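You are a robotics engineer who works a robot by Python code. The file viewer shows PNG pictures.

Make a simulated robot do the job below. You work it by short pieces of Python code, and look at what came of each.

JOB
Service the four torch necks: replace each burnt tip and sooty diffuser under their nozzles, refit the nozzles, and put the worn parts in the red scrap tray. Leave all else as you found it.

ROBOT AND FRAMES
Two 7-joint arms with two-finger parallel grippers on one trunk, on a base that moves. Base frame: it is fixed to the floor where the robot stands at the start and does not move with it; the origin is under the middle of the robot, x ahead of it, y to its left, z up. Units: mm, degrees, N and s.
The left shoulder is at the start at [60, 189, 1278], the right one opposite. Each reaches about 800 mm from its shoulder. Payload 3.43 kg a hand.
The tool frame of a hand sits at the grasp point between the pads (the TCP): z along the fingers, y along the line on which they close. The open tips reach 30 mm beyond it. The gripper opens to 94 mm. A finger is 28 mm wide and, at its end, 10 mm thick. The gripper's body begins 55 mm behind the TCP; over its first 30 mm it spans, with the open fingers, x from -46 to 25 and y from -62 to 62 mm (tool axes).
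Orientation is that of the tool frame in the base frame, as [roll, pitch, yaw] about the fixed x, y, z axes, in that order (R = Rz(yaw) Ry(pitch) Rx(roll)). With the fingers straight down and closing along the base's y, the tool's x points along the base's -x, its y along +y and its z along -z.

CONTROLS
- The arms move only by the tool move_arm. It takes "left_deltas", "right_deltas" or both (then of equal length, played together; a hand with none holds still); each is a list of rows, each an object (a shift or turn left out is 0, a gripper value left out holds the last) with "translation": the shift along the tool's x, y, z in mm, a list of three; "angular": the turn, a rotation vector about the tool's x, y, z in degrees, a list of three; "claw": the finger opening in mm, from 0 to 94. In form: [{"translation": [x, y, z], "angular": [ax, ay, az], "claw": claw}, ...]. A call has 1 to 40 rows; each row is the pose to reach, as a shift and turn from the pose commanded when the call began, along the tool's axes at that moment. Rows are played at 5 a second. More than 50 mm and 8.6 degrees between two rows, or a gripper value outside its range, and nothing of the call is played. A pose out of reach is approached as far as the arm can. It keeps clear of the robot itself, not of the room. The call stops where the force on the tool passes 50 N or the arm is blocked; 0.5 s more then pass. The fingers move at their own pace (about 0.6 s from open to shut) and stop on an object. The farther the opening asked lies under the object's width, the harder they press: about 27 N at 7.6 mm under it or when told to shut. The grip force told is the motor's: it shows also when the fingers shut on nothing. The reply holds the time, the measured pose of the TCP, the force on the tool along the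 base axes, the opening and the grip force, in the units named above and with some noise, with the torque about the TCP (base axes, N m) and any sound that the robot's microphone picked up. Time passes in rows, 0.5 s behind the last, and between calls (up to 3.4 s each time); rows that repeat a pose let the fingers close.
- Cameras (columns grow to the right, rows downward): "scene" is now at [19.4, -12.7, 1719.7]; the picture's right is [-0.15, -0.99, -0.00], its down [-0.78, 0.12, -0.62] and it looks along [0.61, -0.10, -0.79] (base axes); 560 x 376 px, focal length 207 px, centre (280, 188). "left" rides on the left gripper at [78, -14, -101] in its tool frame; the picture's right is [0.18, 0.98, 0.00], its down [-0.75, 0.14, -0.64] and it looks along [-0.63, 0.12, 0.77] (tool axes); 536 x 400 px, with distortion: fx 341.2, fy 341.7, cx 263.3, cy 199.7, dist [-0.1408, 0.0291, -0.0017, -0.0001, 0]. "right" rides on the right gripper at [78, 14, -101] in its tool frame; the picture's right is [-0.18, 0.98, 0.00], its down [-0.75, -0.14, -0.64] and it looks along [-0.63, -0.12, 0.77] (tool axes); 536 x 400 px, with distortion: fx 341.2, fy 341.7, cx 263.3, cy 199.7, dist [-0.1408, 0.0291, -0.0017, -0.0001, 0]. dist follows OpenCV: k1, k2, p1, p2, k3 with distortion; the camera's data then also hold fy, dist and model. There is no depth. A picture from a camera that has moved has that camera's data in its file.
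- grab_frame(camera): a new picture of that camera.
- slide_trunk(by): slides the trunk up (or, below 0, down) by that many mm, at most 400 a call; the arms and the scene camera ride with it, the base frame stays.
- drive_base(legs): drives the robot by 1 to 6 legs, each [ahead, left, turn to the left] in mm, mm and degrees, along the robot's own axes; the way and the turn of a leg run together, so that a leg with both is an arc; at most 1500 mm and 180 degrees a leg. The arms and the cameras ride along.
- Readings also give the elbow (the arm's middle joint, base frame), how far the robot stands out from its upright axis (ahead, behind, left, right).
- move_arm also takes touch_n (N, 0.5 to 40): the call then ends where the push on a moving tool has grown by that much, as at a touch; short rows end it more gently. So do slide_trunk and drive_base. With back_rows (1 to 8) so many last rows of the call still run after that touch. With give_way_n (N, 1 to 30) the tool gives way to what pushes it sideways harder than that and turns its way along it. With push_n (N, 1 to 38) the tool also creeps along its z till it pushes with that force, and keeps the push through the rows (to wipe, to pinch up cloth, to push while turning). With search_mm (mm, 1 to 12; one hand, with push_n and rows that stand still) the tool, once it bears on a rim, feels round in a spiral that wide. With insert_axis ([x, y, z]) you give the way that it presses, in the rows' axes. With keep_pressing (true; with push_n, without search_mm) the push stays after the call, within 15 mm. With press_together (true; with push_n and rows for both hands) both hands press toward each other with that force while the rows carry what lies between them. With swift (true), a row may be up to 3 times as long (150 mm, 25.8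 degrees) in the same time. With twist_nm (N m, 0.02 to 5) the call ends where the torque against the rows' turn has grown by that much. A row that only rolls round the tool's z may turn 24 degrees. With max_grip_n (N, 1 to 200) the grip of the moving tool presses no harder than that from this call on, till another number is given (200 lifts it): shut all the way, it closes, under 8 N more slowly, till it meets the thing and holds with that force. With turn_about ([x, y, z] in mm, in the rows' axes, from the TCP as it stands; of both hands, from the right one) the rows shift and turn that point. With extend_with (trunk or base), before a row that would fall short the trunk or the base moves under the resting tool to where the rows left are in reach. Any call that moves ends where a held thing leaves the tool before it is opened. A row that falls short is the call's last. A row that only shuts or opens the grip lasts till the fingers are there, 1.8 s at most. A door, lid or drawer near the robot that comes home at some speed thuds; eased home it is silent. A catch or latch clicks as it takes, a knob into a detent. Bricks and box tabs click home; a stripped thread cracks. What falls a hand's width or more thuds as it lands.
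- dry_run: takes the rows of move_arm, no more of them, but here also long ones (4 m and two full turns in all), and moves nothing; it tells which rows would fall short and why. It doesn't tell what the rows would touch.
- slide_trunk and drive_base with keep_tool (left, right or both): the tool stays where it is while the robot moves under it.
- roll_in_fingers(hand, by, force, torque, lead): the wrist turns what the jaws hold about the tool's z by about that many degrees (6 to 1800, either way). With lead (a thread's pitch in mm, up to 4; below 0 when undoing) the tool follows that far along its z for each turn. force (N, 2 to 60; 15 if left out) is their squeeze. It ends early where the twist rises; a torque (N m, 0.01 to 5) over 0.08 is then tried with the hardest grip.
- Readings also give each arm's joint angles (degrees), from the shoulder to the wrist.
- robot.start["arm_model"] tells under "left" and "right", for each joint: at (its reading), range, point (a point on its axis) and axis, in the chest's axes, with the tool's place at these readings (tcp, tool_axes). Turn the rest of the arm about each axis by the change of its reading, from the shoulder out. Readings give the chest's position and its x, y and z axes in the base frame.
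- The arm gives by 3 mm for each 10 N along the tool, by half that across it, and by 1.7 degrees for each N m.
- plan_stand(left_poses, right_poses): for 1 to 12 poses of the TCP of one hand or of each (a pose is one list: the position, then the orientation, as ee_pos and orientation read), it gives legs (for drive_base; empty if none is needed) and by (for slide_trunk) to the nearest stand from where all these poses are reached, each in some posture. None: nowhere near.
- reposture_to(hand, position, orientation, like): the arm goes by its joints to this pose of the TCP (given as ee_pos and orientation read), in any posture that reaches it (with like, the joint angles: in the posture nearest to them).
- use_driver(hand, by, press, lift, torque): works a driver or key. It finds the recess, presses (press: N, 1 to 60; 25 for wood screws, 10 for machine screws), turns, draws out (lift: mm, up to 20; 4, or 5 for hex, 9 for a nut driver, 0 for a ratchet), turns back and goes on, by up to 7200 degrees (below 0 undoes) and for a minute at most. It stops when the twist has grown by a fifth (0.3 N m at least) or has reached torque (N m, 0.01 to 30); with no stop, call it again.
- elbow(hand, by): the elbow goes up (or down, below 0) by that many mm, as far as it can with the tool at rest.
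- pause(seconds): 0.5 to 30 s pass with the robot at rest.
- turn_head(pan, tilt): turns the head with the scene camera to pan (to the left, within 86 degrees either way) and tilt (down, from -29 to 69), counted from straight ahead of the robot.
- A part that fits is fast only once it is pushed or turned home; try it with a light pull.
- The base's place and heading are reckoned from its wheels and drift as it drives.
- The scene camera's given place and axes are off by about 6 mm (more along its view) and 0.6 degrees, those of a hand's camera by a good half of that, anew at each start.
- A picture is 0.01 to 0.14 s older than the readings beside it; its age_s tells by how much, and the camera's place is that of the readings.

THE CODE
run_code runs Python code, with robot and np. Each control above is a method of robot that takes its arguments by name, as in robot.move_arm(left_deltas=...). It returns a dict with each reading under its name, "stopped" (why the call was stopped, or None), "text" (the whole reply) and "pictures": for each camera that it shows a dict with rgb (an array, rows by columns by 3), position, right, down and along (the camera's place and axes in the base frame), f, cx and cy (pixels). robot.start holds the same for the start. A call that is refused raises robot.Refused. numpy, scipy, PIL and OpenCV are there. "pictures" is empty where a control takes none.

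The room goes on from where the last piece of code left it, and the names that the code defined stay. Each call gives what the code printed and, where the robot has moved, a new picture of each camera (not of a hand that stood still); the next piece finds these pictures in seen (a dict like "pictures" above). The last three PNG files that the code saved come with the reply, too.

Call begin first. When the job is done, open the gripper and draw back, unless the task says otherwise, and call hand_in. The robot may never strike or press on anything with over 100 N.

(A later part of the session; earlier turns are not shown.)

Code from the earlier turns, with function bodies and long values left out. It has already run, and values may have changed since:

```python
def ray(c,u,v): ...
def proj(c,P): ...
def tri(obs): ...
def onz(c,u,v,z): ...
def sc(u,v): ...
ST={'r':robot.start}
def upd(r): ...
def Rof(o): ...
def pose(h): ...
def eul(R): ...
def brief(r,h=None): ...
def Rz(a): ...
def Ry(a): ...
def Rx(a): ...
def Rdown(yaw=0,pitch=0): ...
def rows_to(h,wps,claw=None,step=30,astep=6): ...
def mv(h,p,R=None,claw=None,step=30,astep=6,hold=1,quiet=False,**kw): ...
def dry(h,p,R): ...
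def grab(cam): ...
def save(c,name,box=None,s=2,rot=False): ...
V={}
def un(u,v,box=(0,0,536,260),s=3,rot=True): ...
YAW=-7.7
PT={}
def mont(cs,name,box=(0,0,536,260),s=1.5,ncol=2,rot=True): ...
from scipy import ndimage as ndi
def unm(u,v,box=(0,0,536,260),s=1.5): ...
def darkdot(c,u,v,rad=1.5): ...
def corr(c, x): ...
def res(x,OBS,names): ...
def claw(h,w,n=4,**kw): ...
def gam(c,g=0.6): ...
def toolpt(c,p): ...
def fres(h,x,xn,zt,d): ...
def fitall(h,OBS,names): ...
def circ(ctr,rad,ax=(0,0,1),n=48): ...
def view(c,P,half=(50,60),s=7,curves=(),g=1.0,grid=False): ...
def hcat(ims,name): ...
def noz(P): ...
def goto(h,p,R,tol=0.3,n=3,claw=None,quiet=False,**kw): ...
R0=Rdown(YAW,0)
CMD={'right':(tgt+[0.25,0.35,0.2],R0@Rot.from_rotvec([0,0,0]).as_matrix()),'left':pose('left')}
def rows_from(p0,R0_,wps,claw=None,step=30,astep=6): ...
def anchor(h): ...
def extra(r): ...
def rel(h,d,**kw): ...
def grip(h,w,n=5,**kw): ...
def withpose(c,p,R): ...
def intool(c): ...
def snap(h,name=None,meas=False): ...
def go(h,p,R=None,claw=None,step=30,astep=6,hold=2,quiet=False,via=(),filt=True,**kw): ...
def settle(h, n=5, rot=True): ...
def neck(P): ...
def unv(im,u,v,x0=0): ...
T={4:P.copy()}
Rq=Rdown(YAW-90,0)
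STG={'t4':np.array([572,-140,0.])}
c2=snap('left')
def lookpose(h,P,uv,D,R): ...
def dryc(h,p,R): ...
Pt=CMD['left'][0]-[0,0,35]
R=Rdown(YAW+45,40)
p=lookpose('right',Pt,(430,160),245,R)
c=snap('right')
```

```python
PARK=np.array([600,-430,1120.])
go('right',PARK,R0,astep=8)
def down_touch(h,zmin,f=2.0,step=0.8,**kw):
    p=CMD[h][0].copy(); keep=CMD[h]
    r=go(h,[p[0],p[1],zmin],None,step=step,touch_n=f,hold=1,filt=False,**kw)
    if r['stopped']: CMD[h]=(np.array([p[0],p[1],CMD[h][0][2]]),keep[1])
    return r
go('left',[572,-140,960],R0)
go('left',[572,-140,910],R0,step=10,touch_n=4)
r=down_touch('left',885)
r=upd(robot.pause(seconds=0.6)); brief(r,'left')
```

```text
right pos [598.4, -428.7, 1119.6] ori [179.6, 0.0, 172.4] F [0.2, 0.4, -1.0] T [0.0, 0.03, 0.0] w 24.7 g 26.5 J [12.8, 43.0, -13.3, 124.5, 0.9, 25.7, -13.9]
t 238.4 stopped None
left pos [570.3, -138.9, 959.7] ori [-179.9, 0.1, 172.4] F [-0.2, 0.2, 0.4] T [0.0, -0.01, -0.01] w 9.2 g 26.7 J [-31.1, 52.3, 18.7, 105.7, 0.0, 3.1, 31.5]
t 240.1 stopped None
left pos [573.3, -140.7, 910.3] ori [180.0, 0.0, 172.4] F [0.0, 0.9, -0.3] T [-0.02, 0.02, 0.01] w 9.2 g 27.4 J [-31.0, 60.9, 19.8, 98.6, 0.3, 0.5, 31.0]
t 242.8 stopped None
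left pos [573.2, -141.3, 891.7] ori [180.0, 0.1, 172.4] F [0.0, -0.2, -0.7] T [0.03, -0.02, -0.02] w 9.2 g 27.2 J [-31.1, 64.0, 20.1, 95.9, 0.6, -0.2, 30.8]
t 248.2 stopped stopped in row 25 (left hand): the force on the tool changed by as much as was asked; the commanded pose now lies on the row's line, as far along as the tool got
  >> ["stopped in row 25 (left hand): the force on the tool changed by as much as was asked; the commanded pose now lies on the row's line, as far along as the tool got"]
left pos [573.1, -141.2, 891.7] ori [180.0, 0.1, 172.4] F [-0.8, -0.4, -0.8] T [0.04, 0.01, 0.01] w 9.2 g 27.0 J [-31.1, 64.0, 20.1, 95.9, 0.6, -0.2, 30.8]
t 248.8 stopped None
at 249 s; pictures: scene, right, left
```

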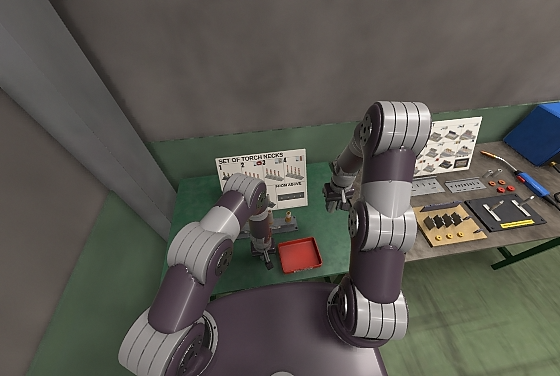

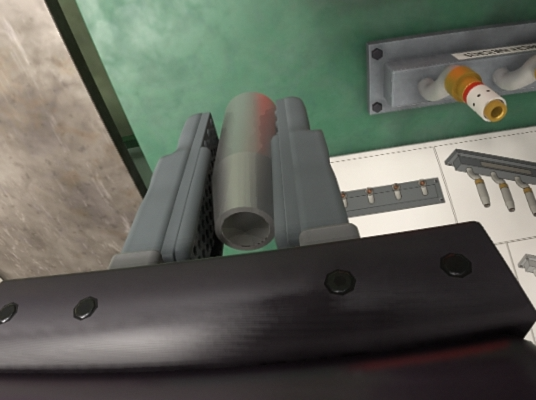

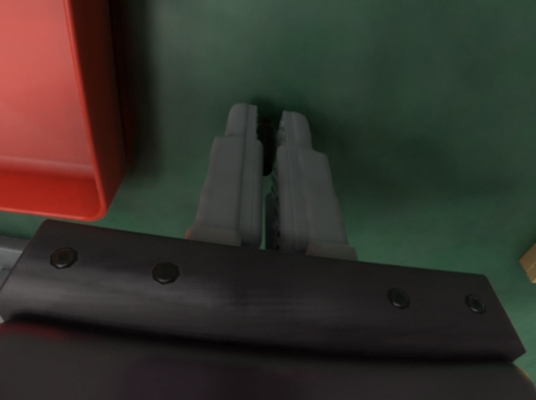

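```python
def creep(h,fz=1.5,dz=0.4,n=12,verbose=True):
    for i in range(n):
        r=rel(h,[0,0,-dz],hold=4,quiet=True,filt=False)
        F=np.array(r[h+'_contact_force'])
        if verbose: print(round(CMD[h][0][2],1),r[h+'_ee_pos'],F,r[h+'_wrist_torque'])
        if F[2]>fz or r['stopped']: return True
    return False
print(creep('left',fz=1.0))
print(ST['r']['text'])
```

```text
891.3 [573.1, -141.2, 891.7] [-0.4  0.3 -0.1] [-0.02, 0.0, 0.01]
890.9 [573.3, -141.0, 891.4] [-0.9 -0.1  1.2] [0.02, 0.0, 0.0]
True
clock: 251.0
left_ee_pos: [573.3, -141.0, 891.4]
left_orientation: [180.0, 0.1, 172.4]
left_contact_force: [-0.9, -0.1, 1.2]
left_mean force: [-0.02, -0.15, 1.77]
left_wrist_torque: [0.02, 0.0, 0.0]
left_width: 9.2
left_grasp_force: 26.6
left_joint angles: [-31.0, 64.1, 20.1, 95.9, 0.6, -0.2, 30.8]
left_elbow: [543.2, -117.8, 1371.6]
right_ee_pos: [598.8, -429.0, 1119.3]
right_orientation: [179.5, 0.0, 172.4]
right_contact_force: [0.7, -0.7, -1.3]
right_mean force: [0.15, 0.17, -1.01]
right_wrist_torque: [0.0, 0.02, 0.04]
right_width: 24.7
right_grasp_force: 26.8
right_joint angles: [12.8, 43.0, -13.3, 124.5, 1.0, 25.7, -14.1]
right_elbow: [460.8, -376.4, 1554.1]
left joints allow a turn about the tool's z of: [360.0, -300.0]
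trunk travel left (down, up): [-889.0, 101.0]
robot x, y, heading: [219.5, -105.3, -7.9]
stands out: [468.0, 262.0, 278.0, 319.0]
chest position: [224.2, -105.8, 1316.7]
chest axes: [[0.9903, -0.1392, -0.0018], [0.1392, 0.9903, 0.001], [0.0017, -0.0013, 1.0]]
head pan, tilt: [-8.9, 51.7]
at 251 s; pictures: scene
```

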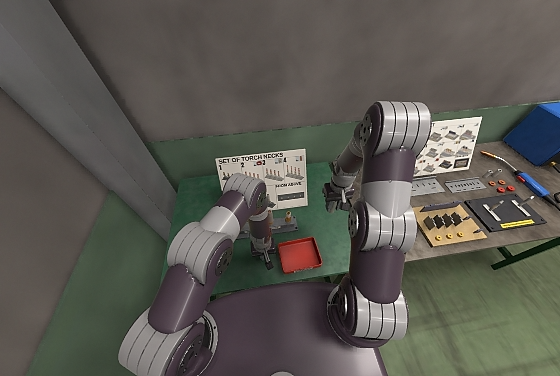

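```python
def Fm(h):
    r=ST['r']; return np.array(r.get(h+'_mean force',r[h+'_contact_force']))
STG['t4']=CMD['left'][0].copy()
grip('left',14,n=4); grip('left',26,n=2)
rel('left',[0,0,45],step=10)
c=snap('left','St4')
go('left',[560,-20,960],R0)
go('left',PT['tC']+[-2,1,42],R0,claw=30)
a=snap('left','SCa')
def tipm(P): return [circ(P,2.8),circ(P-[0,0,9],5),circ(P-[0,0,28],5)]
hcat([view(c,STG['t4']-[0,0,20],(40,48),9,tipm(STG['t4']-[0,0,5]),g=.6),view(a,PT['tC']-[0,0,12],(40,48),9,tipm(PT['tC']),g=.7)],'a.png')
```

```text
left pos [573.0, -141.1, 891.2] ori [180.0, 0.0, 172.4] F [0.7, -0.7, -0.2] T [-0.01, 0.01, 0.0] w 14.7 g 0.1 J [-31.1, 64.2, 20.1, 95.7, 0.6, -0.1, 30.8]
t 252.2 stopped None
left pos [573.3, -140.8, 891.6] ori [179.9, -0.1, 172.5] F [-0.5, -0.2, 0.0] T [-0.02, 0.03, 0.01] w 26.4 g 0.1 J [-31.0, 64.1, 20.0, 95.8, 0.6, 0.0, 30.8]
t 253.0 stopped None
left pos [574.2, -141.5, 937.1] ori [179.9, -0.1, 172.5] F [-0.9, 0.3, 0.3] T [-0.01, 0.01, -0.01] w 26.4 g 0.1 J [-31.1, 55.9, 19.8, 101.8, 0.3, 2.5, 31.2]
t 254.5 stopped None
left pos [559.7, -21.2, 959.9] ori [179.9, 0.0, 172.5] F [0.8, 0.0, -0.3] T [0.01, 0.05, 0.0] w 26.4 g 0.1 J [-12.6, 46.2, 27.5, 115.6, -0.2, -9.4, 13.1]
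t 256.7 stopped None
left pos [579.0, 89.1, 938.8] ori [-179.9, 0.1, 172.4] F [-0.3, -0.1, -1.2] T [0.0, 0.0, 0.0] w 30.2 g 0.0 J [11.4, 50.0, 28.9, 111.6, -1.1, -10.8, -9.9]
t 258.2 stopped None
at 259 s; pictures: scene, left, a.png
```

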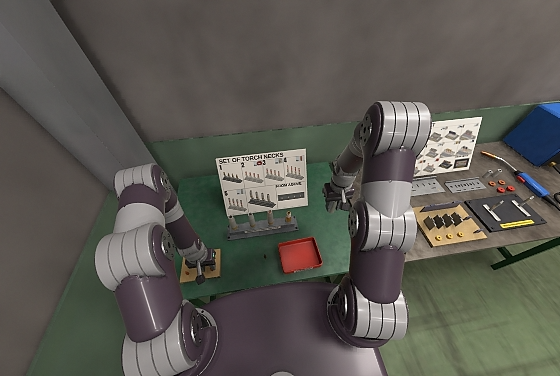

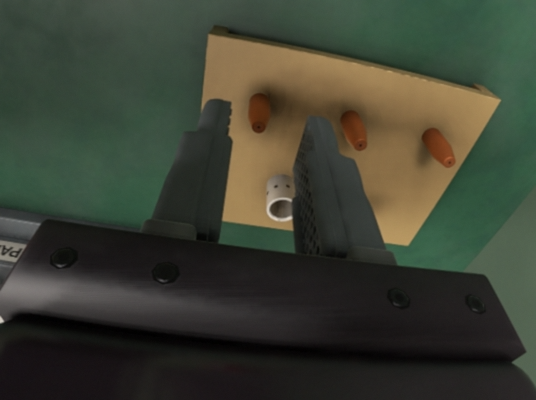

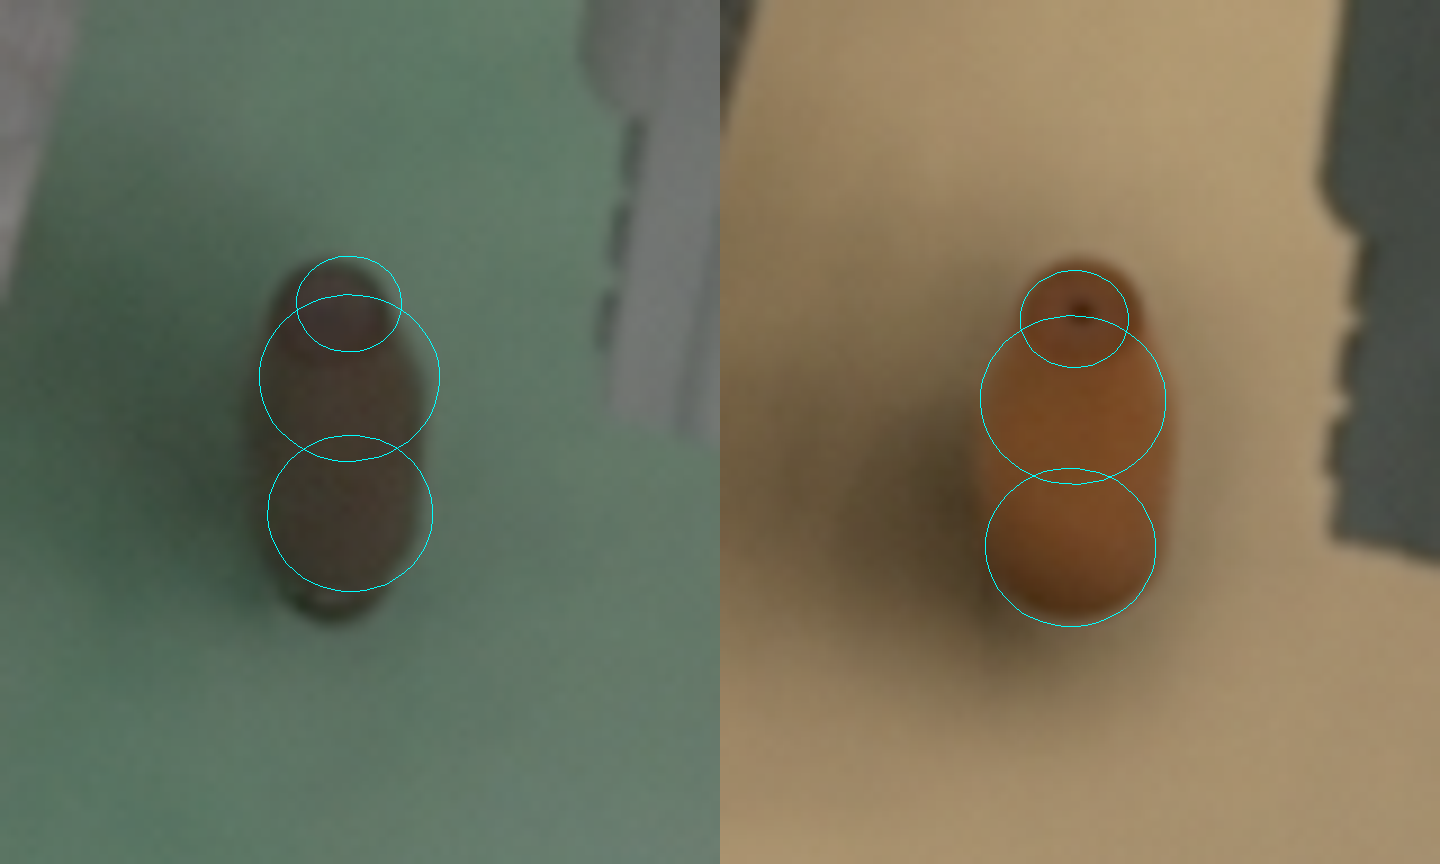

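```python
def finddot(c,P,rad=3.0):
    u,v=proj(c,P)[0]; return darkdot(c,u,v,rad)
def locate_tip(P,yaws=(0,-80),dz=42):
    obs=[];cs=[]
    for yw in yaws:
        go('left',P+[0,0,dz],Rdown(YAW+yw,0),astep=8,quiet=True)
        c=snap('left'); obs.append((c,*finddot(c,P))); cs.append(c)
    Q,e=tri(obs); print('tip',Q,e)
    return Q,cs
Q,cs=locate_tip(PT['tC']+[-2,1,0],yaws=(0,-80,0))
hcat([view(c,Q-[0,0,12],(25,35),10,tipm(Q)+[Q[None]],g=.7) for c in cs],'a.png')
for k in ('tA','tB'):
    print(k,onz(cs[-1],*finddot(cs[-1],PT[k]+[-2,1,0]),Q[2]))
```

```text
tip [577.09  88.06 898.18] [0.4, 0.4, 0.5]
tA [588.32 184.88 898.18]
tB [584.45 138.01 898.18]
at 267 s; pictures: scene, a.png
```

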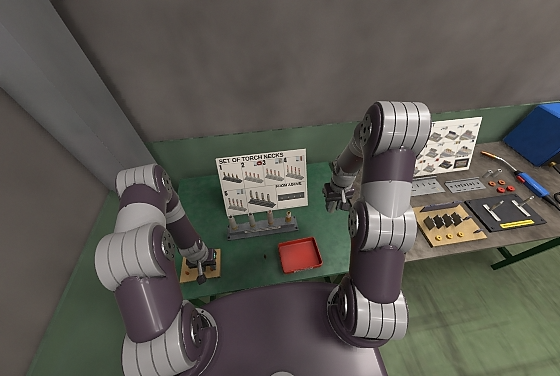

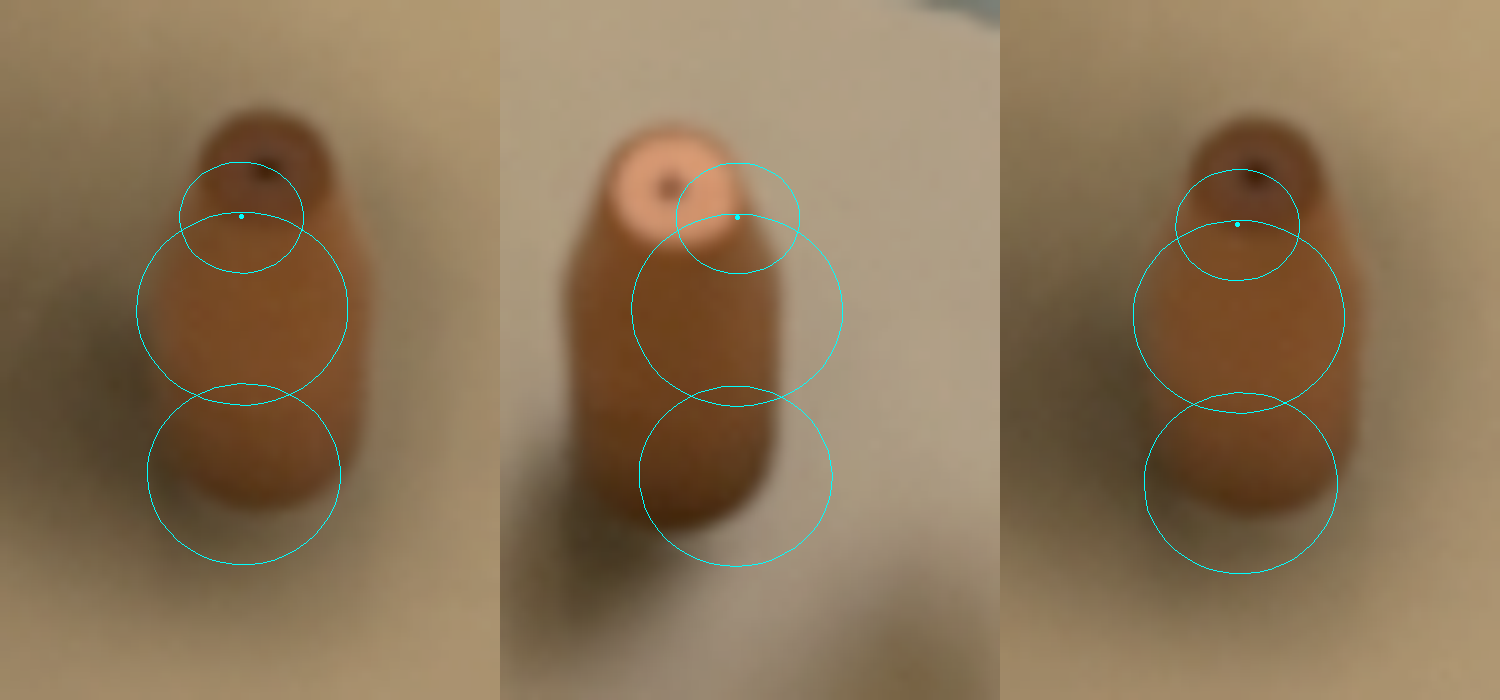

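```python
def finddot(c,P,rad=9.0):
    u,v=proj(c,P)[0]; rgb=c['rgb'].astype(float); x0,y0=int(round(u))-20,int(round(v))-20
    p=rgb[y0:y0+41,x0:x0+41]; m=(p[...,0]>1.55*p[...,1]*0.85)&(p[...,0]>1.9*p[...,2]*0.85)&((p[...,0]-p[...,1])>0.28*p[...,0])
    m=ndi.binary_erosion(ndi.binary_fill_holes(ndi.binary_closing(m,iterations=2)),iterations=3)
    L=ndi.gaussian_laplace(np.log(p[...,0]+5),1.0); yy,xx=np.mgrid[0:41,0:41]
    i=np.argmax(np.where(m&((xx+x0-u)**2+(yy+y0-v)**2<rad**2),L,-9)); return darkdot(c,xx.flat[i]+x0,yy.flat[i]+y0,1.0)
Q,e=tri([(c,*finddot(c,PT['tC'])) for c in cs]); print(Q,e)
for c in cs: print(onz(c,*finddot(c,PT['tC']),Q[2]))
hcat([view(c,Q-[0,0,12],(25,35),10,tipm(Q)+[Q[None]],g=.7) for c in cs],'a.png')
```

```text
[580.22  87.17 897.47] [0.2, 0.4, 0.3]
[580.    87.12 897.47]
[580.53  86.88 897.47]
[580.07  87.43 897.47]
at 267 s; pictures: a.png
```

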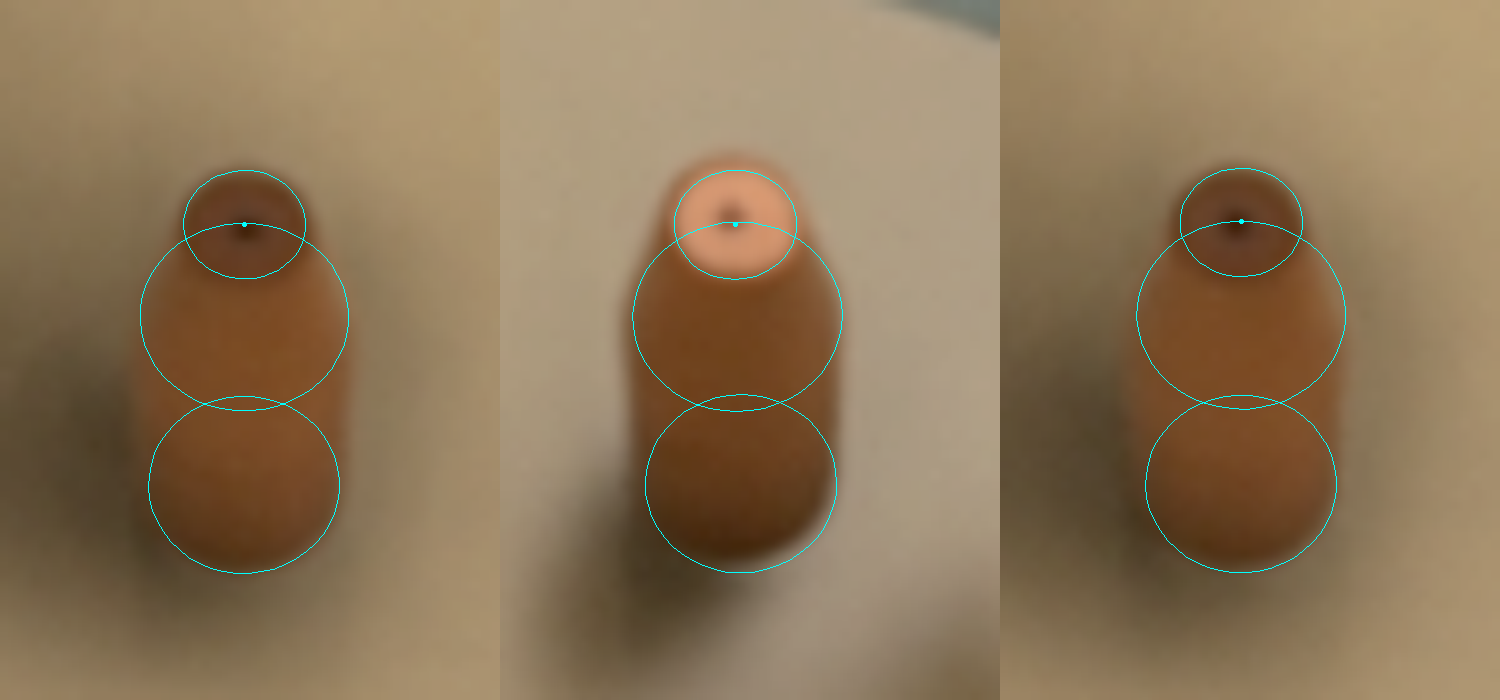

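```python
_go=go
def go(h,p,R=None,filt=None,**kw):
    if filt is None: filt=np.linalg.norm(np.array(p)-CMD[h][0])>70
    return _go(h,p,R,filt=filt,**kw)
Q[2]=897
go('left',Q+[0,0,42],R0,claw=24)
go('left',Q+[0,0,5],R0,step=5,touch_n=5)
a=snap('left')
print('in tool',onz(a,*finddot(a,Q),897)-CMD['left'][0])
grip('left',0,n=7,max_grip_n=25); print(Fm('left'))
b=snap('left')
rel('left',[0,0,20],step=2,touch_n=5)
rel('left',[0,0,30])
c=snap('left','H4new')
def handview(c,ctr=(0,0,20),half=(30,45),s=9,curves=(),g=.6): return view(intool(c),np.array(ctr,float),half,s,curves,g)
def tiptool(x=0,y=0,z=5): return [circ([x,y,z],2.8),circ([x,y,z+9],5),circ([x,y,z+28],5),circ([x,y,z+37],3.75)]
hcat([handview(x,curves=tiptool()) for x in (a,c,V['H4old2'])],'a.png')
```

```text
left pos [579.8, 87.0, 939.2] ori [179.9, 0.2, 172.5] F [0.5, 0.2, 0.6] T [0.04, -0.02, -0.01] w 23.5 g 0.1 J [10.7, 48.9, 30.4, 110.6, 0.6, -10.0, -10.8]
t 267.5 stopped None
left pos [581.6, 85.9, 902.6] ori [179.8, 0.1, 172.3] F [0.4, 0.0, 0.1] T [0.01, -0.04, -0.01] w 23.5 g 0.1 J [10.7, 55.8, 31.3, 104.5, 0.5, -11.9, -10.8]
t 269.7 stopped None
in tool [-1.13 -0.44 -5.  ]
left pos [581.5, 85.7, 902.2] ori [179.9, 0.0, 171.9] F [0.0, -0.2, -0.3] T [0.0, 0.0, -0.02] w 9.2 g 27.3 J [10.7, 55.9, 31.3, 104.5, 0.5, -11.8, -11.2]
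t 272.0 stopped None
[ 0.06 -0.24  0.  ]
left pos [579.0, 86.4, 921.4] ori [179.8, 0.0, 172.0] F [0.5, 0.2, 0.0] T [0.04, 0.0, -0.03] w 9.2 g 27.0 J [10.7, 51.9, 31.2, 107.7, 0.6, -11.0, -11.3]
t 275.1 stopped None
left pos [581.0, 87.6, 951.3] ori [179.9, 0.0, 172.0] F [-0.2, -0.5, 0.1] T [0.01, 0.0, 0.02] w 9.2 g 26.9 J [10.8, 46.4, 30.4, 111.8, 0.8, -8.8, -11.7]
t 276.0 stopped None
at 277 s; pictures: scene, left, a.png
```

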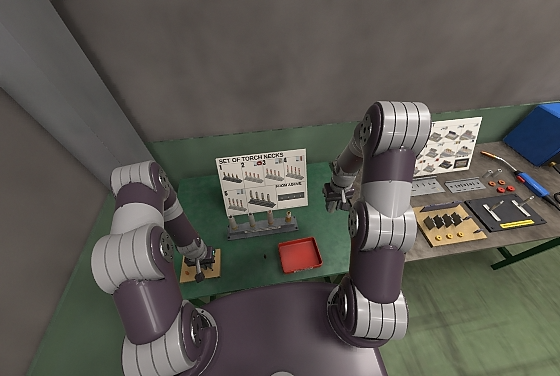

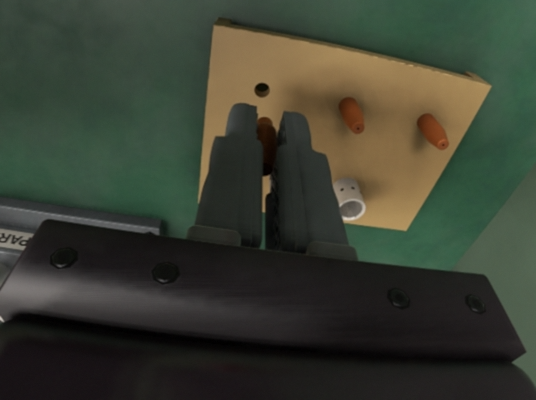

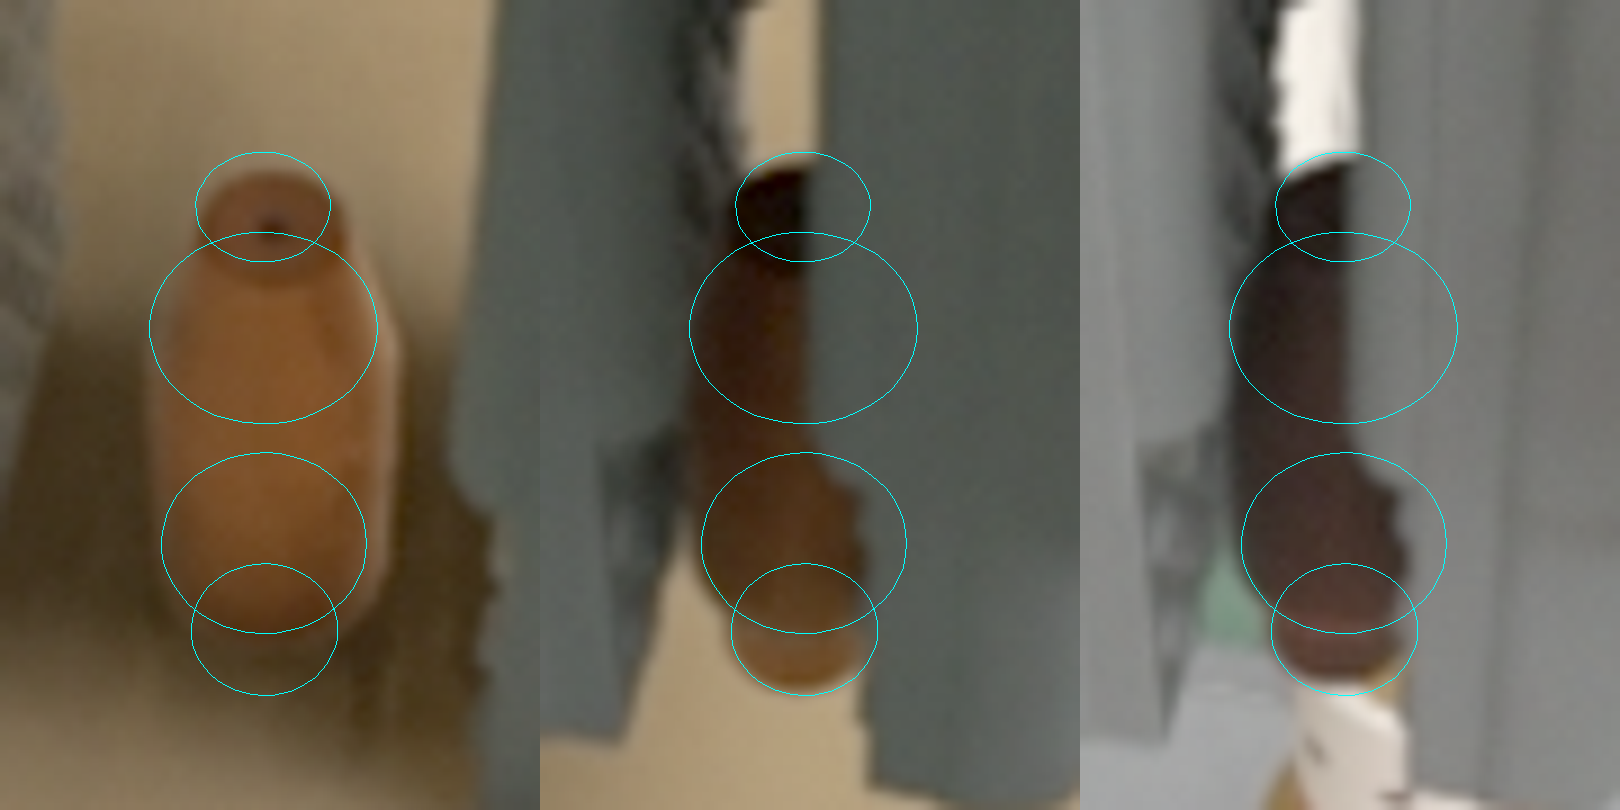

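```python
go('left',[570,20,1100],R0)
go('left',[620,-200,1110],R0)
go('left',T[4]+[0,0,60],R0)
settle('left',4)
go('left',T[4]+[0,0,42],R0)
a=snap('left')
go('left',T[4]+[0,0,42],Rq,astep=8)
b=snap('left')
def neck2(P): return [circ(P-[0,0,28],4),circ(P-[0,0,28],6.75),circ(P-[0,0,33],9),circ(P-[0,0,55],9),circ(P-[0,0,71.5],12.4),circ(P-[0,0,83],12.4)]
hcat([view(x,T[4]-[0,0,45],(24,34),10,neck2(T[4]),g=.7) for x in (a,V['T4a'],b,V['T4c'])],'a.png')
```

```text
left pos [569.5, 19.4, 1100.1] ori [179.9, 0.0, 172.0] F [-0.8, 0.1, -0.2] T [-0.03, 0.02, 0.01] w 9.2 g 27.7 J [-4.0, 20.5, 19.4, 130.2, -0.8, 9.9, 4.8]
t 278.4 stopped None
left pos [619.5, -202.2, 1111.3] ori [179.8, 0.0, 172.0] F [0.6, 0.0, -0.7] T [0.0, -0.01, 0.0] w 9.2 g 27.0 J [-33.8, 37.8, 9.6, 99.7, -0.3, 33.0, 34.0]
t 280.6 stopped None
left pos [671.0, -277.8, 1099.3] ori [-179.9, 0.1, 172.0] F [0.0, -0.3, 0.3] T [-0.03, 0.01, 0.01] w 9.2 g 27.2 J [-36.1, 54.5, 2.8, 76.0, 0.0, 46.4, 36.0]
t 282.9 stopped None
settle [ 672.85 -277.48 1099.47] [-179.98    0.1   172.13] [0.09 0.23 0.26]
left pos [673.1, -277.8, 1082.0] ori [-180.0, 0.1, 172.2] F [-0.2, -0.5, -0.2] T [0.02, 0.0, 0.02] w 9.2 g 26.4 J [-35.9, 56.5, 3.7, 74.5, 0.2, 45.1, 36.0]
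t 288.0 stopped None
left pos [674.1, -278.1, 1082.6] ori [-179.9, -0.1, 82.5] F [-0.3, 0.3, 0.1] T [0.04, 0.04, 0.03] w 9.2 g 27.0 J [-36.0, 56.3, 4.8, 72.9, 0.1, 45.9, -53.5]
t 291.3 stopped None
at 292 s; pictures: scene, left, a.png
```

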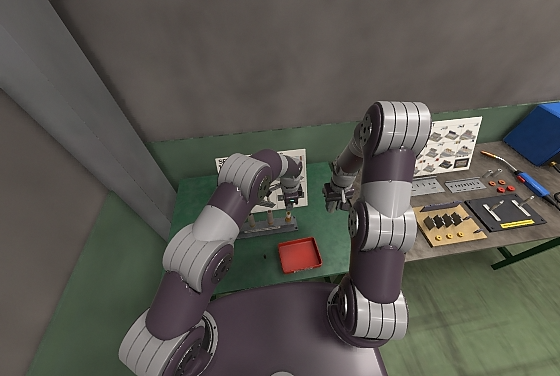

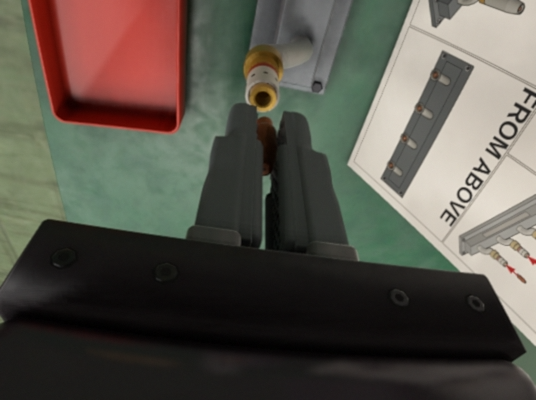

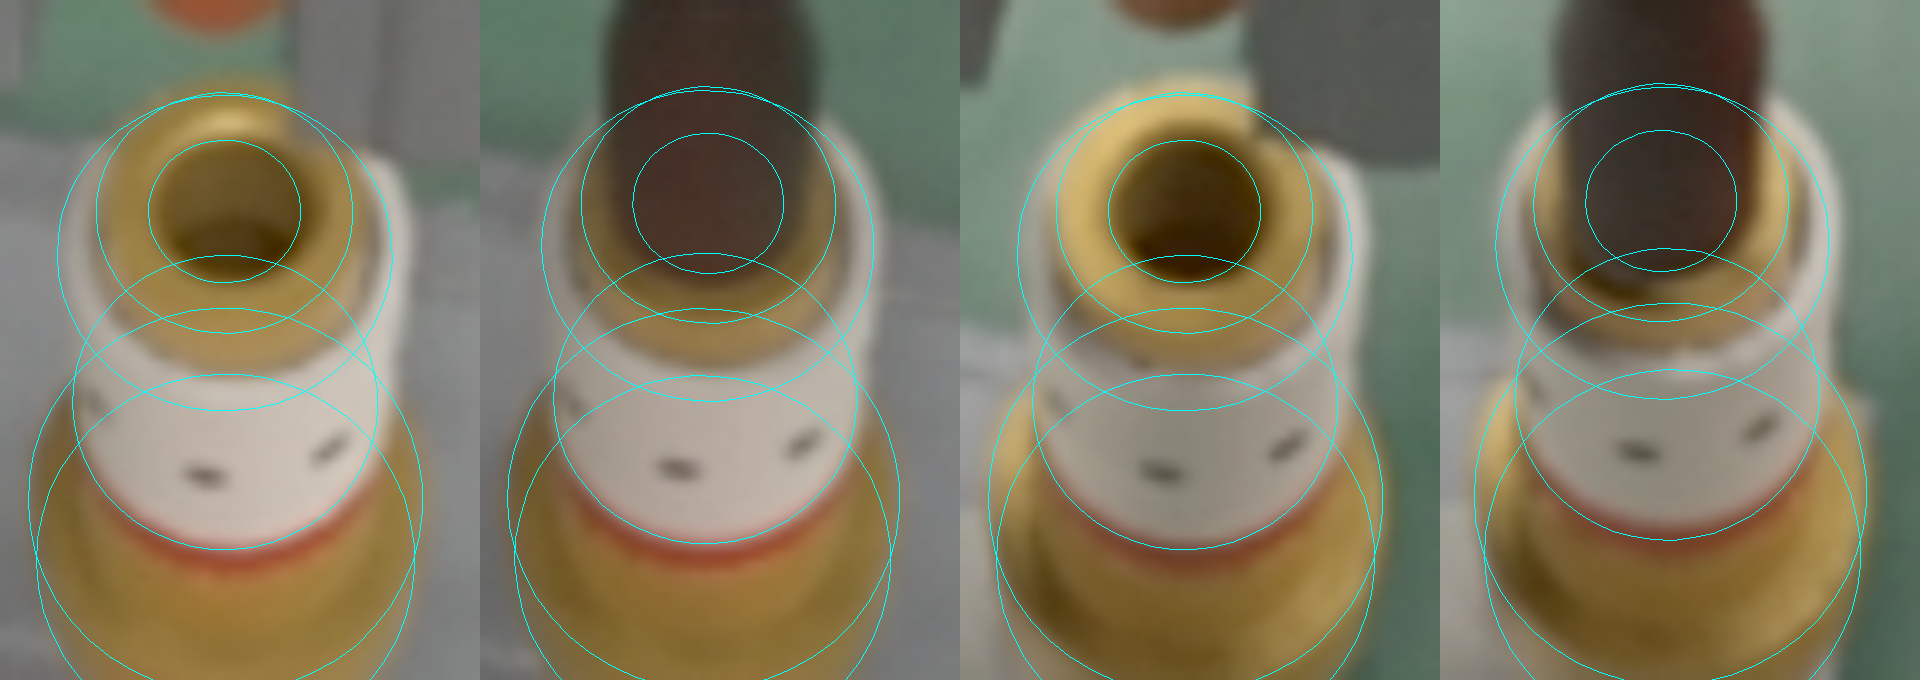

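```python
p=T[4]+[-0.3,-0.6,0]
go('left',p+[0,0,19],Rq,step=5,touch_n=4)
a=snap('left')
r=down_touch('left',1042,f=3.0,step=0.7)
r=upd(robot.pause(seconds=0.6)); print(CMD['left'][0],Fm('left'))
b=snap('left')
hcat([handview(x,(0,0,30),(35,50),8,curves=tiptool()) for x in (a,b,V['H4old'])],'a.png')
```

```text
left pos [671.7, -278.5, 1060.9] ori [-179.8, -0.1, 82.2] F [-0.4, -0.4, 0.0] T [0.0, -0.02, 0.0] w 9.2 g 26.9 J [-36.0, 58.5, 5.8, 72.1, 0.1, 43.7, -53.9]
t 293.4 stopped None
left pos [673.1, -278.3, 1046.8] ori [-179.8, -0.1, 82.2] F [-0.3, -0.3, 0.3] T [-0.02, 0.01, 0.03] w 9.2 g 27.3 J [-36.0, 60.3, 6.1, 70.9, 0.1, 42.7, -53.9]
t 299.1 stopped stopped in row 24 (left hand): the force on the tool changed by as much as was asked; the commanded pose now lies on the row's line, as far along as the tool got
  >> ["stopped in row 24 (left hand): the force on the tool changed by as much as was asked; the commanded pose now lies on the row's line, as far along as the tool got"]
[ 672.83 -279.18 1046.8 ] [-0.38 -0.19  0.24]
at 300 s; pictures: scene, left, a.png
```

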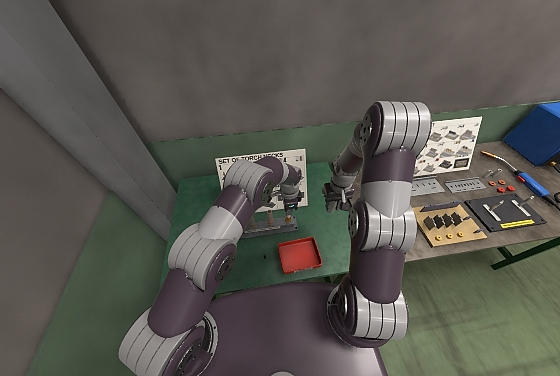

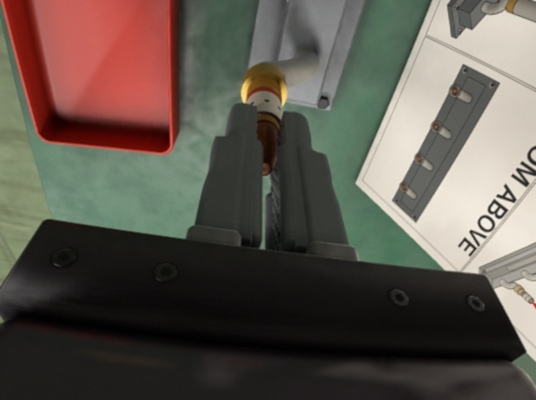

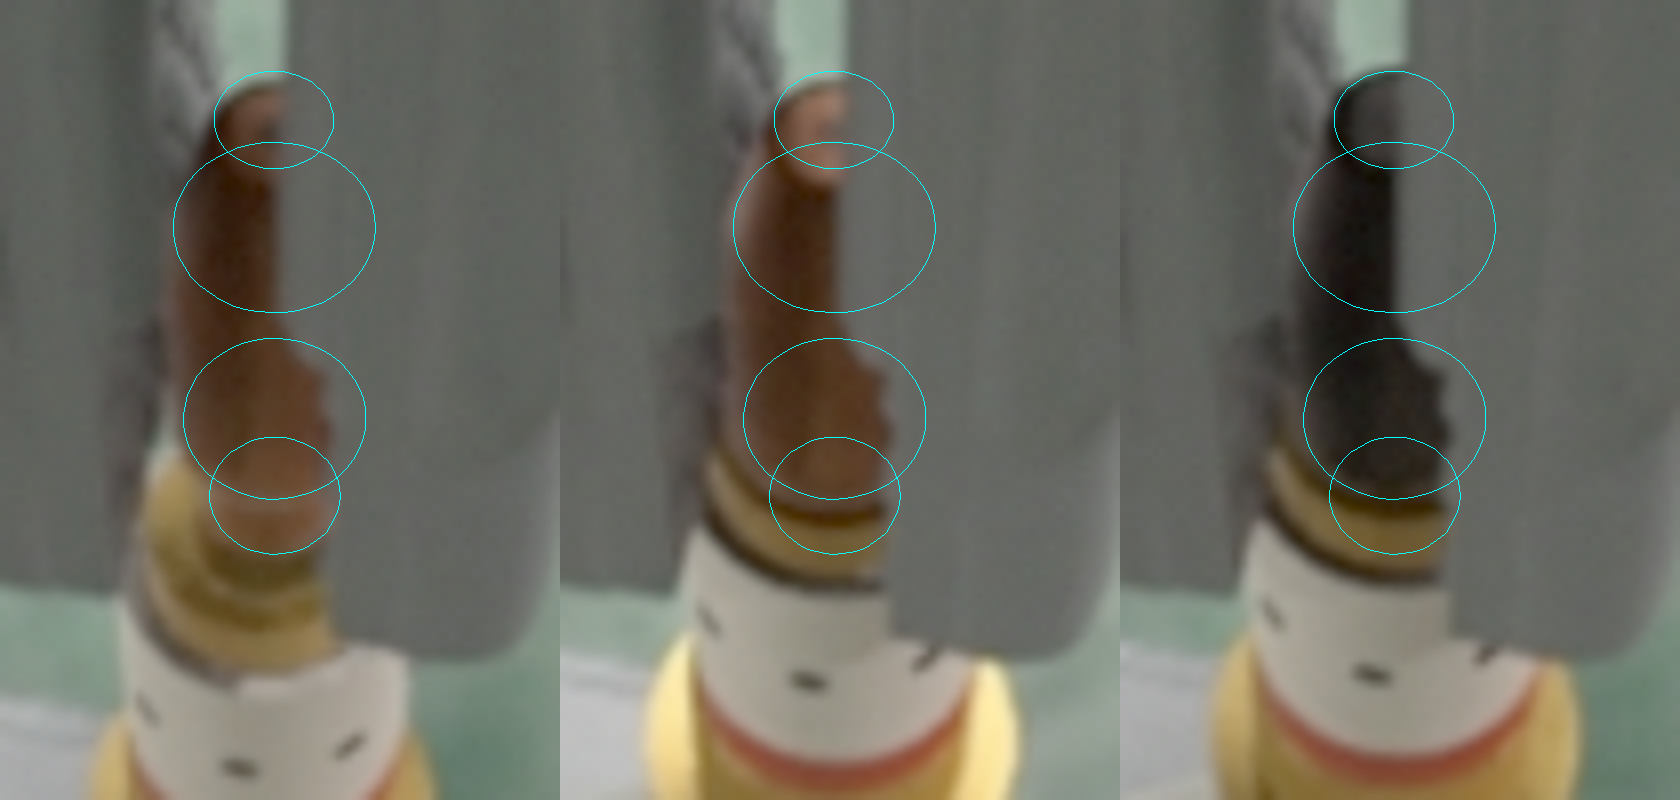

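```python
creep('left',fz=6,dz=0.6,n=8)
rel('left',[0,0,1.2],filt=False); print(Fm('left'))
grip('left',24,n=4)
a=snap('left')
rel('left',[0,0,37],step=8)
b=snap('left')
go('left',CMD['left'][0],R0,astep=8)
p=T[4]+Rz(YAW)@np.array([-70,0,0]); p[2]=1085
go('left',p,R0,claw=94)
p[2]=1050
go('left',p,Rdown(YAW,25))
c=snap('left','L4c')
hcat([view(b,T[4]-[0,0,28],(28,48),8,neck(T[4]),g=.7),view(c,T[4]-[0,0,35],(35,70),7,g=.8),view(V['L4b'],T[4]-[0,0,35],(35,70),7,g=.8)],'a.png')
```

```text
1046.2 [673.0, -278.3, 1046.8] [ 0.1 -0.2  0.3] [0.0, 0.02, 0.01]
1045.6 [672.6, -278.2, 1046.7] [ 0.9 -1.2  3. ] [-0.01, -0.04, -0.01]
1045.0 [672.7, -278.8, 1045.6] [ 1.1 -0.6  3.7] [-0.02, -0.02, 0.01]
1044.4 [672.6, -278.8, 1045.4] [ 1.2 -0.7  5.4] [-0.03, -0.05, 0.01]
1043.8 [672.6, -278.8, 1045.2] [2.6 1.2 6.3] [-0.03, -0.1, -0.01]
left pos [672.6, -278.8, 1045.1] ori [-179.9, 0.1, 82.2] F [1.4, -0.5, 2.7] T [-0.05, -0.04, 0.01] w 9.2 g 26.7 J [-36.1, 60.1, 6.3, 71.2, 0.0, 42.3, -53.8]
t 306.4 stopped None
[ 1.15 -0.66  2.64]
left pos [672.7, -278.9, 1045.4] ori [-179.9, 0.0, 82.2] F [1.0, 0.8, -0.4] T [-0.01, -0.01, 0.01] w 24.6 g 0.0 J [-36.1, 60.2, 6.4, 71.2, 0.0, 42.3, -53.8]
t 307.7 stopped None
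left pos [673.7, -278.7, 1081.6] ori [-179.9, 0.0, 82.2] F [0.3, -0.5, 0.3] T [0.0, 0.0, 0.0] w 24.6 g 0.0 J [-36.0, 56.0, 5.5, 72.8, 0.0, 45.7, -53.8]
t 309.7 stopped None
left pos [672.3, -277.5, 1081.0] ori [179.8, -0.1, 172.4] F [-0.7, 0.5, -0.8] T [0.0, -0.03, 0.01] w 24.6 g 0.1 J [-36.1, 55.3, 6.8, 72.1, -0.2, 45.9, 36.6]
t 313.1 stopped None
left pos [602.0, -269.8, 1084.2] ori [-179.8, -0.2, 172.3] F [-0.2, -0.4, 0.4] T [0.0, -0.02, 0.0] w 93.6 g 0.1 J [-41.3, 44.2, 12.9, 86.8, 0.4, 35.9, 41.3]
t 314.6 stopped None
left pos [604.6, -270.4, 1048.0] ori [180.0, 24.8, 172.3] F [0.2, 0.1, 0.4] T [-0.01, 0.0, 0.0] w 93.6 g 0.1 J [-49.6, 31.3, 41.9, 81.6, -67.0, 20.6, 112.8]
t 316.2 stopped None
at 317 s; pictures: scene, left, a.png
```

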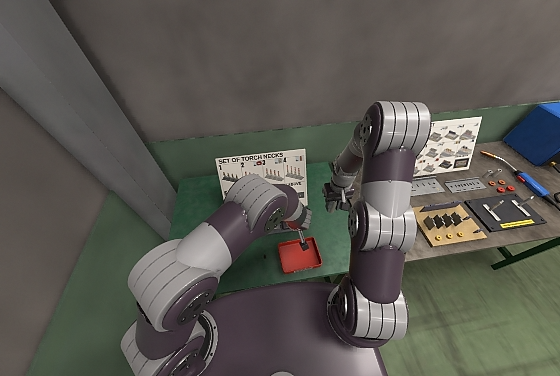

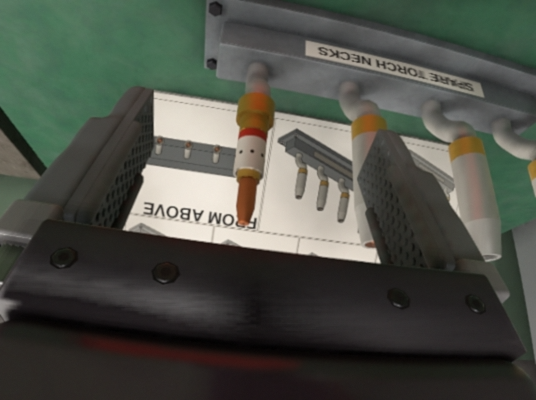

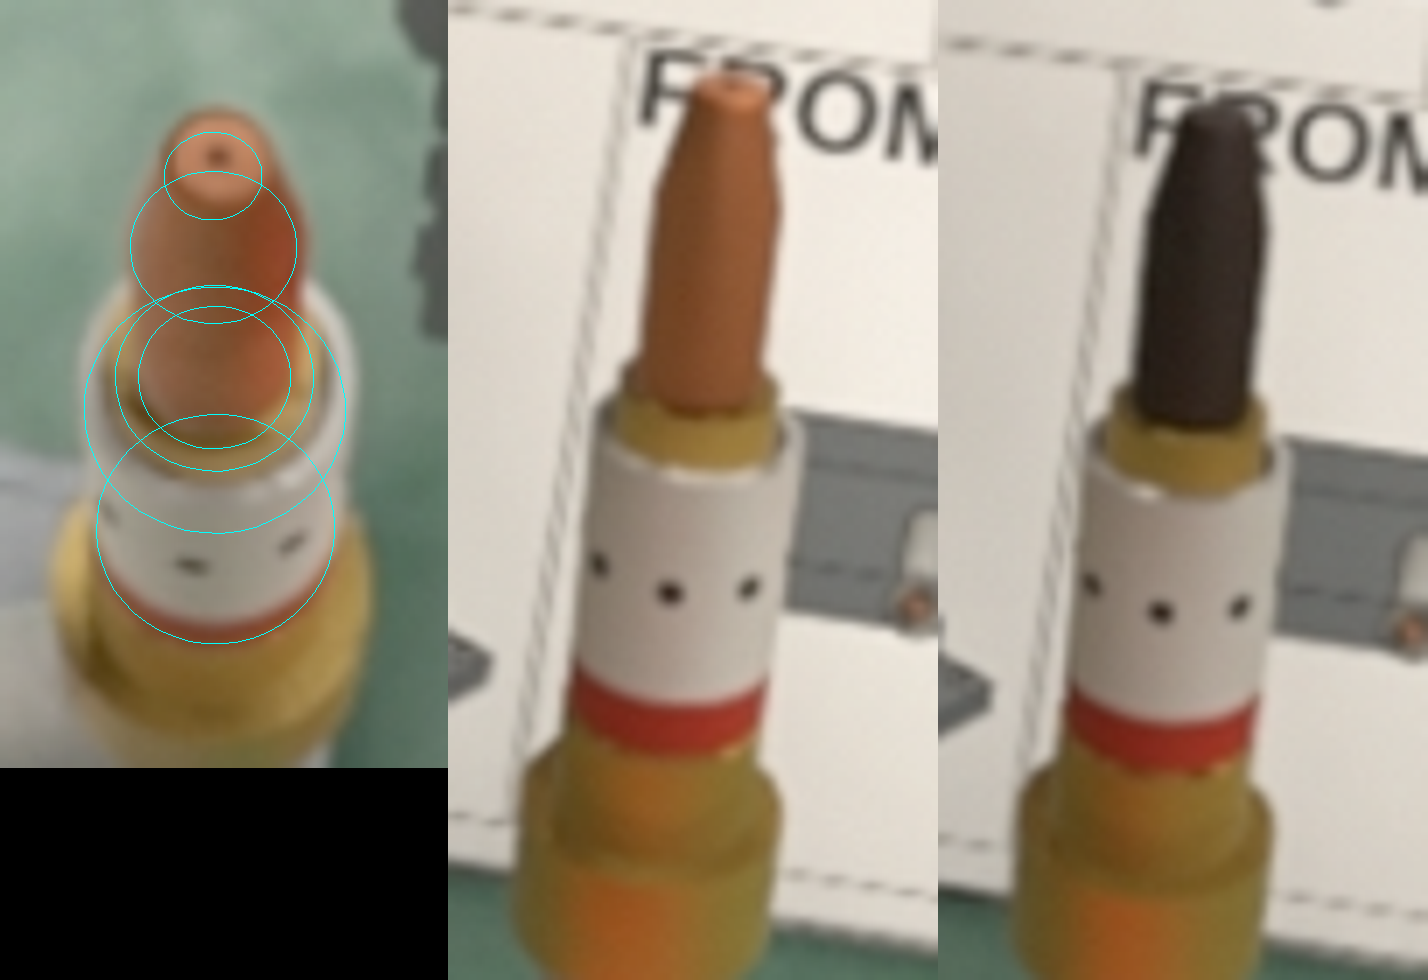

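```python
p=T[4]+Rz(YAW)@np.array([-80,0,0]); p[2]=1100
go('left',p,R0)
LPARK=np.array([590,40,1120.])
go('left',LPARK,R0)
RN=Rof([179.8,-0.05,172.0]); PN=np.array([671.5,-278.9,1018.])
go('right',PN+[0,0,100],RN)
settle('right',5)
go('right',PN+[0,0,80],RN,step=8,touch_n=4)
a=snap('right')
go('right',PN+[0,0,48],RN,step=3,touch_n=3)
b=snap('right')
V['Re']['h']='right'
def neckt(dz,x=0,y=0):
    # neck in the tool frame, the hand being dz above its grip on the seated nozzle
    z=lambda Z: 1018+dz-Z
    return [circ([x,y,z(985.2)],9),circ([x,y,z(968.7)],12.4),circ([x,y,z(957.2)],12.4)]
hcat([handview(x,(0,0,75),(40,40),7,curves=neckt(dz),g=.8) for x,dz in ((a,80),(b,48),(V['Re'],30))],'a.png')
```

```text
left pos [592.8, -267.3, 1099.6] ori [-179.8, 0.0, 172.2] F [-0.4, 0.0, -0.3] T [0.03, 0.03, 0.01] w 93.6 g 0.0 J [-42.2, 42.7, 9.5, 91.7, 0.1, 36.0, 42.4]
t 318.1 stopped None
left pos [587.2, 39.0, 1120.3] ori [-179.9, 0.1, 172.3] F [-0.3, -0.1, -0.6] T [-0.03, -0.01, 0.02] w 93.6 g 0.1 J [1.1, 16.9, 21.5, 125.6, 0.8, 15.9, -1.5]
t 321.0 stopped None
right pos [671.6, -278.4, 1117.6] ori [179.4, 0.0, 171.8] F [0.0, -0.1, -1.0] T [0.02, 0.01, 0.0] w 24.7 g 27.1 J [-10.7, 49.2, -13.1, 111.8, 1.2, 31.9, 9.9]
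t 322.8 stopped None
settle [ 672.   -278.98 1119.04] [179.52  -0.14 171.78] [0.75 1.04 0.19]
right pos [670.2, -277.9, 1098.1] ori [179.8, 0.2, 172.4] F [0.0, -0.1, -0.6] T [0.03, 0.0, 0.04] w 24.7 g 26.7 J [-11.0, 50.6, -11.0, 111.1, 0.4, 28.9, 10.1]
t 330.0 stopped None
right pos [671.3, -277.1, 1065.0] ori [179.8, 0.2, 172.4] F [-0.1, 0.4, -0.7] T [-0.01, 0.02, 0.02] w 24.7 g 26.9 J [-10.8, 54.5, -9.1, 109.4, 0.5, 24.8, 9.9]
t 333.3 stopped None
at 334 s; pictures: scene, right, left, a.png
```

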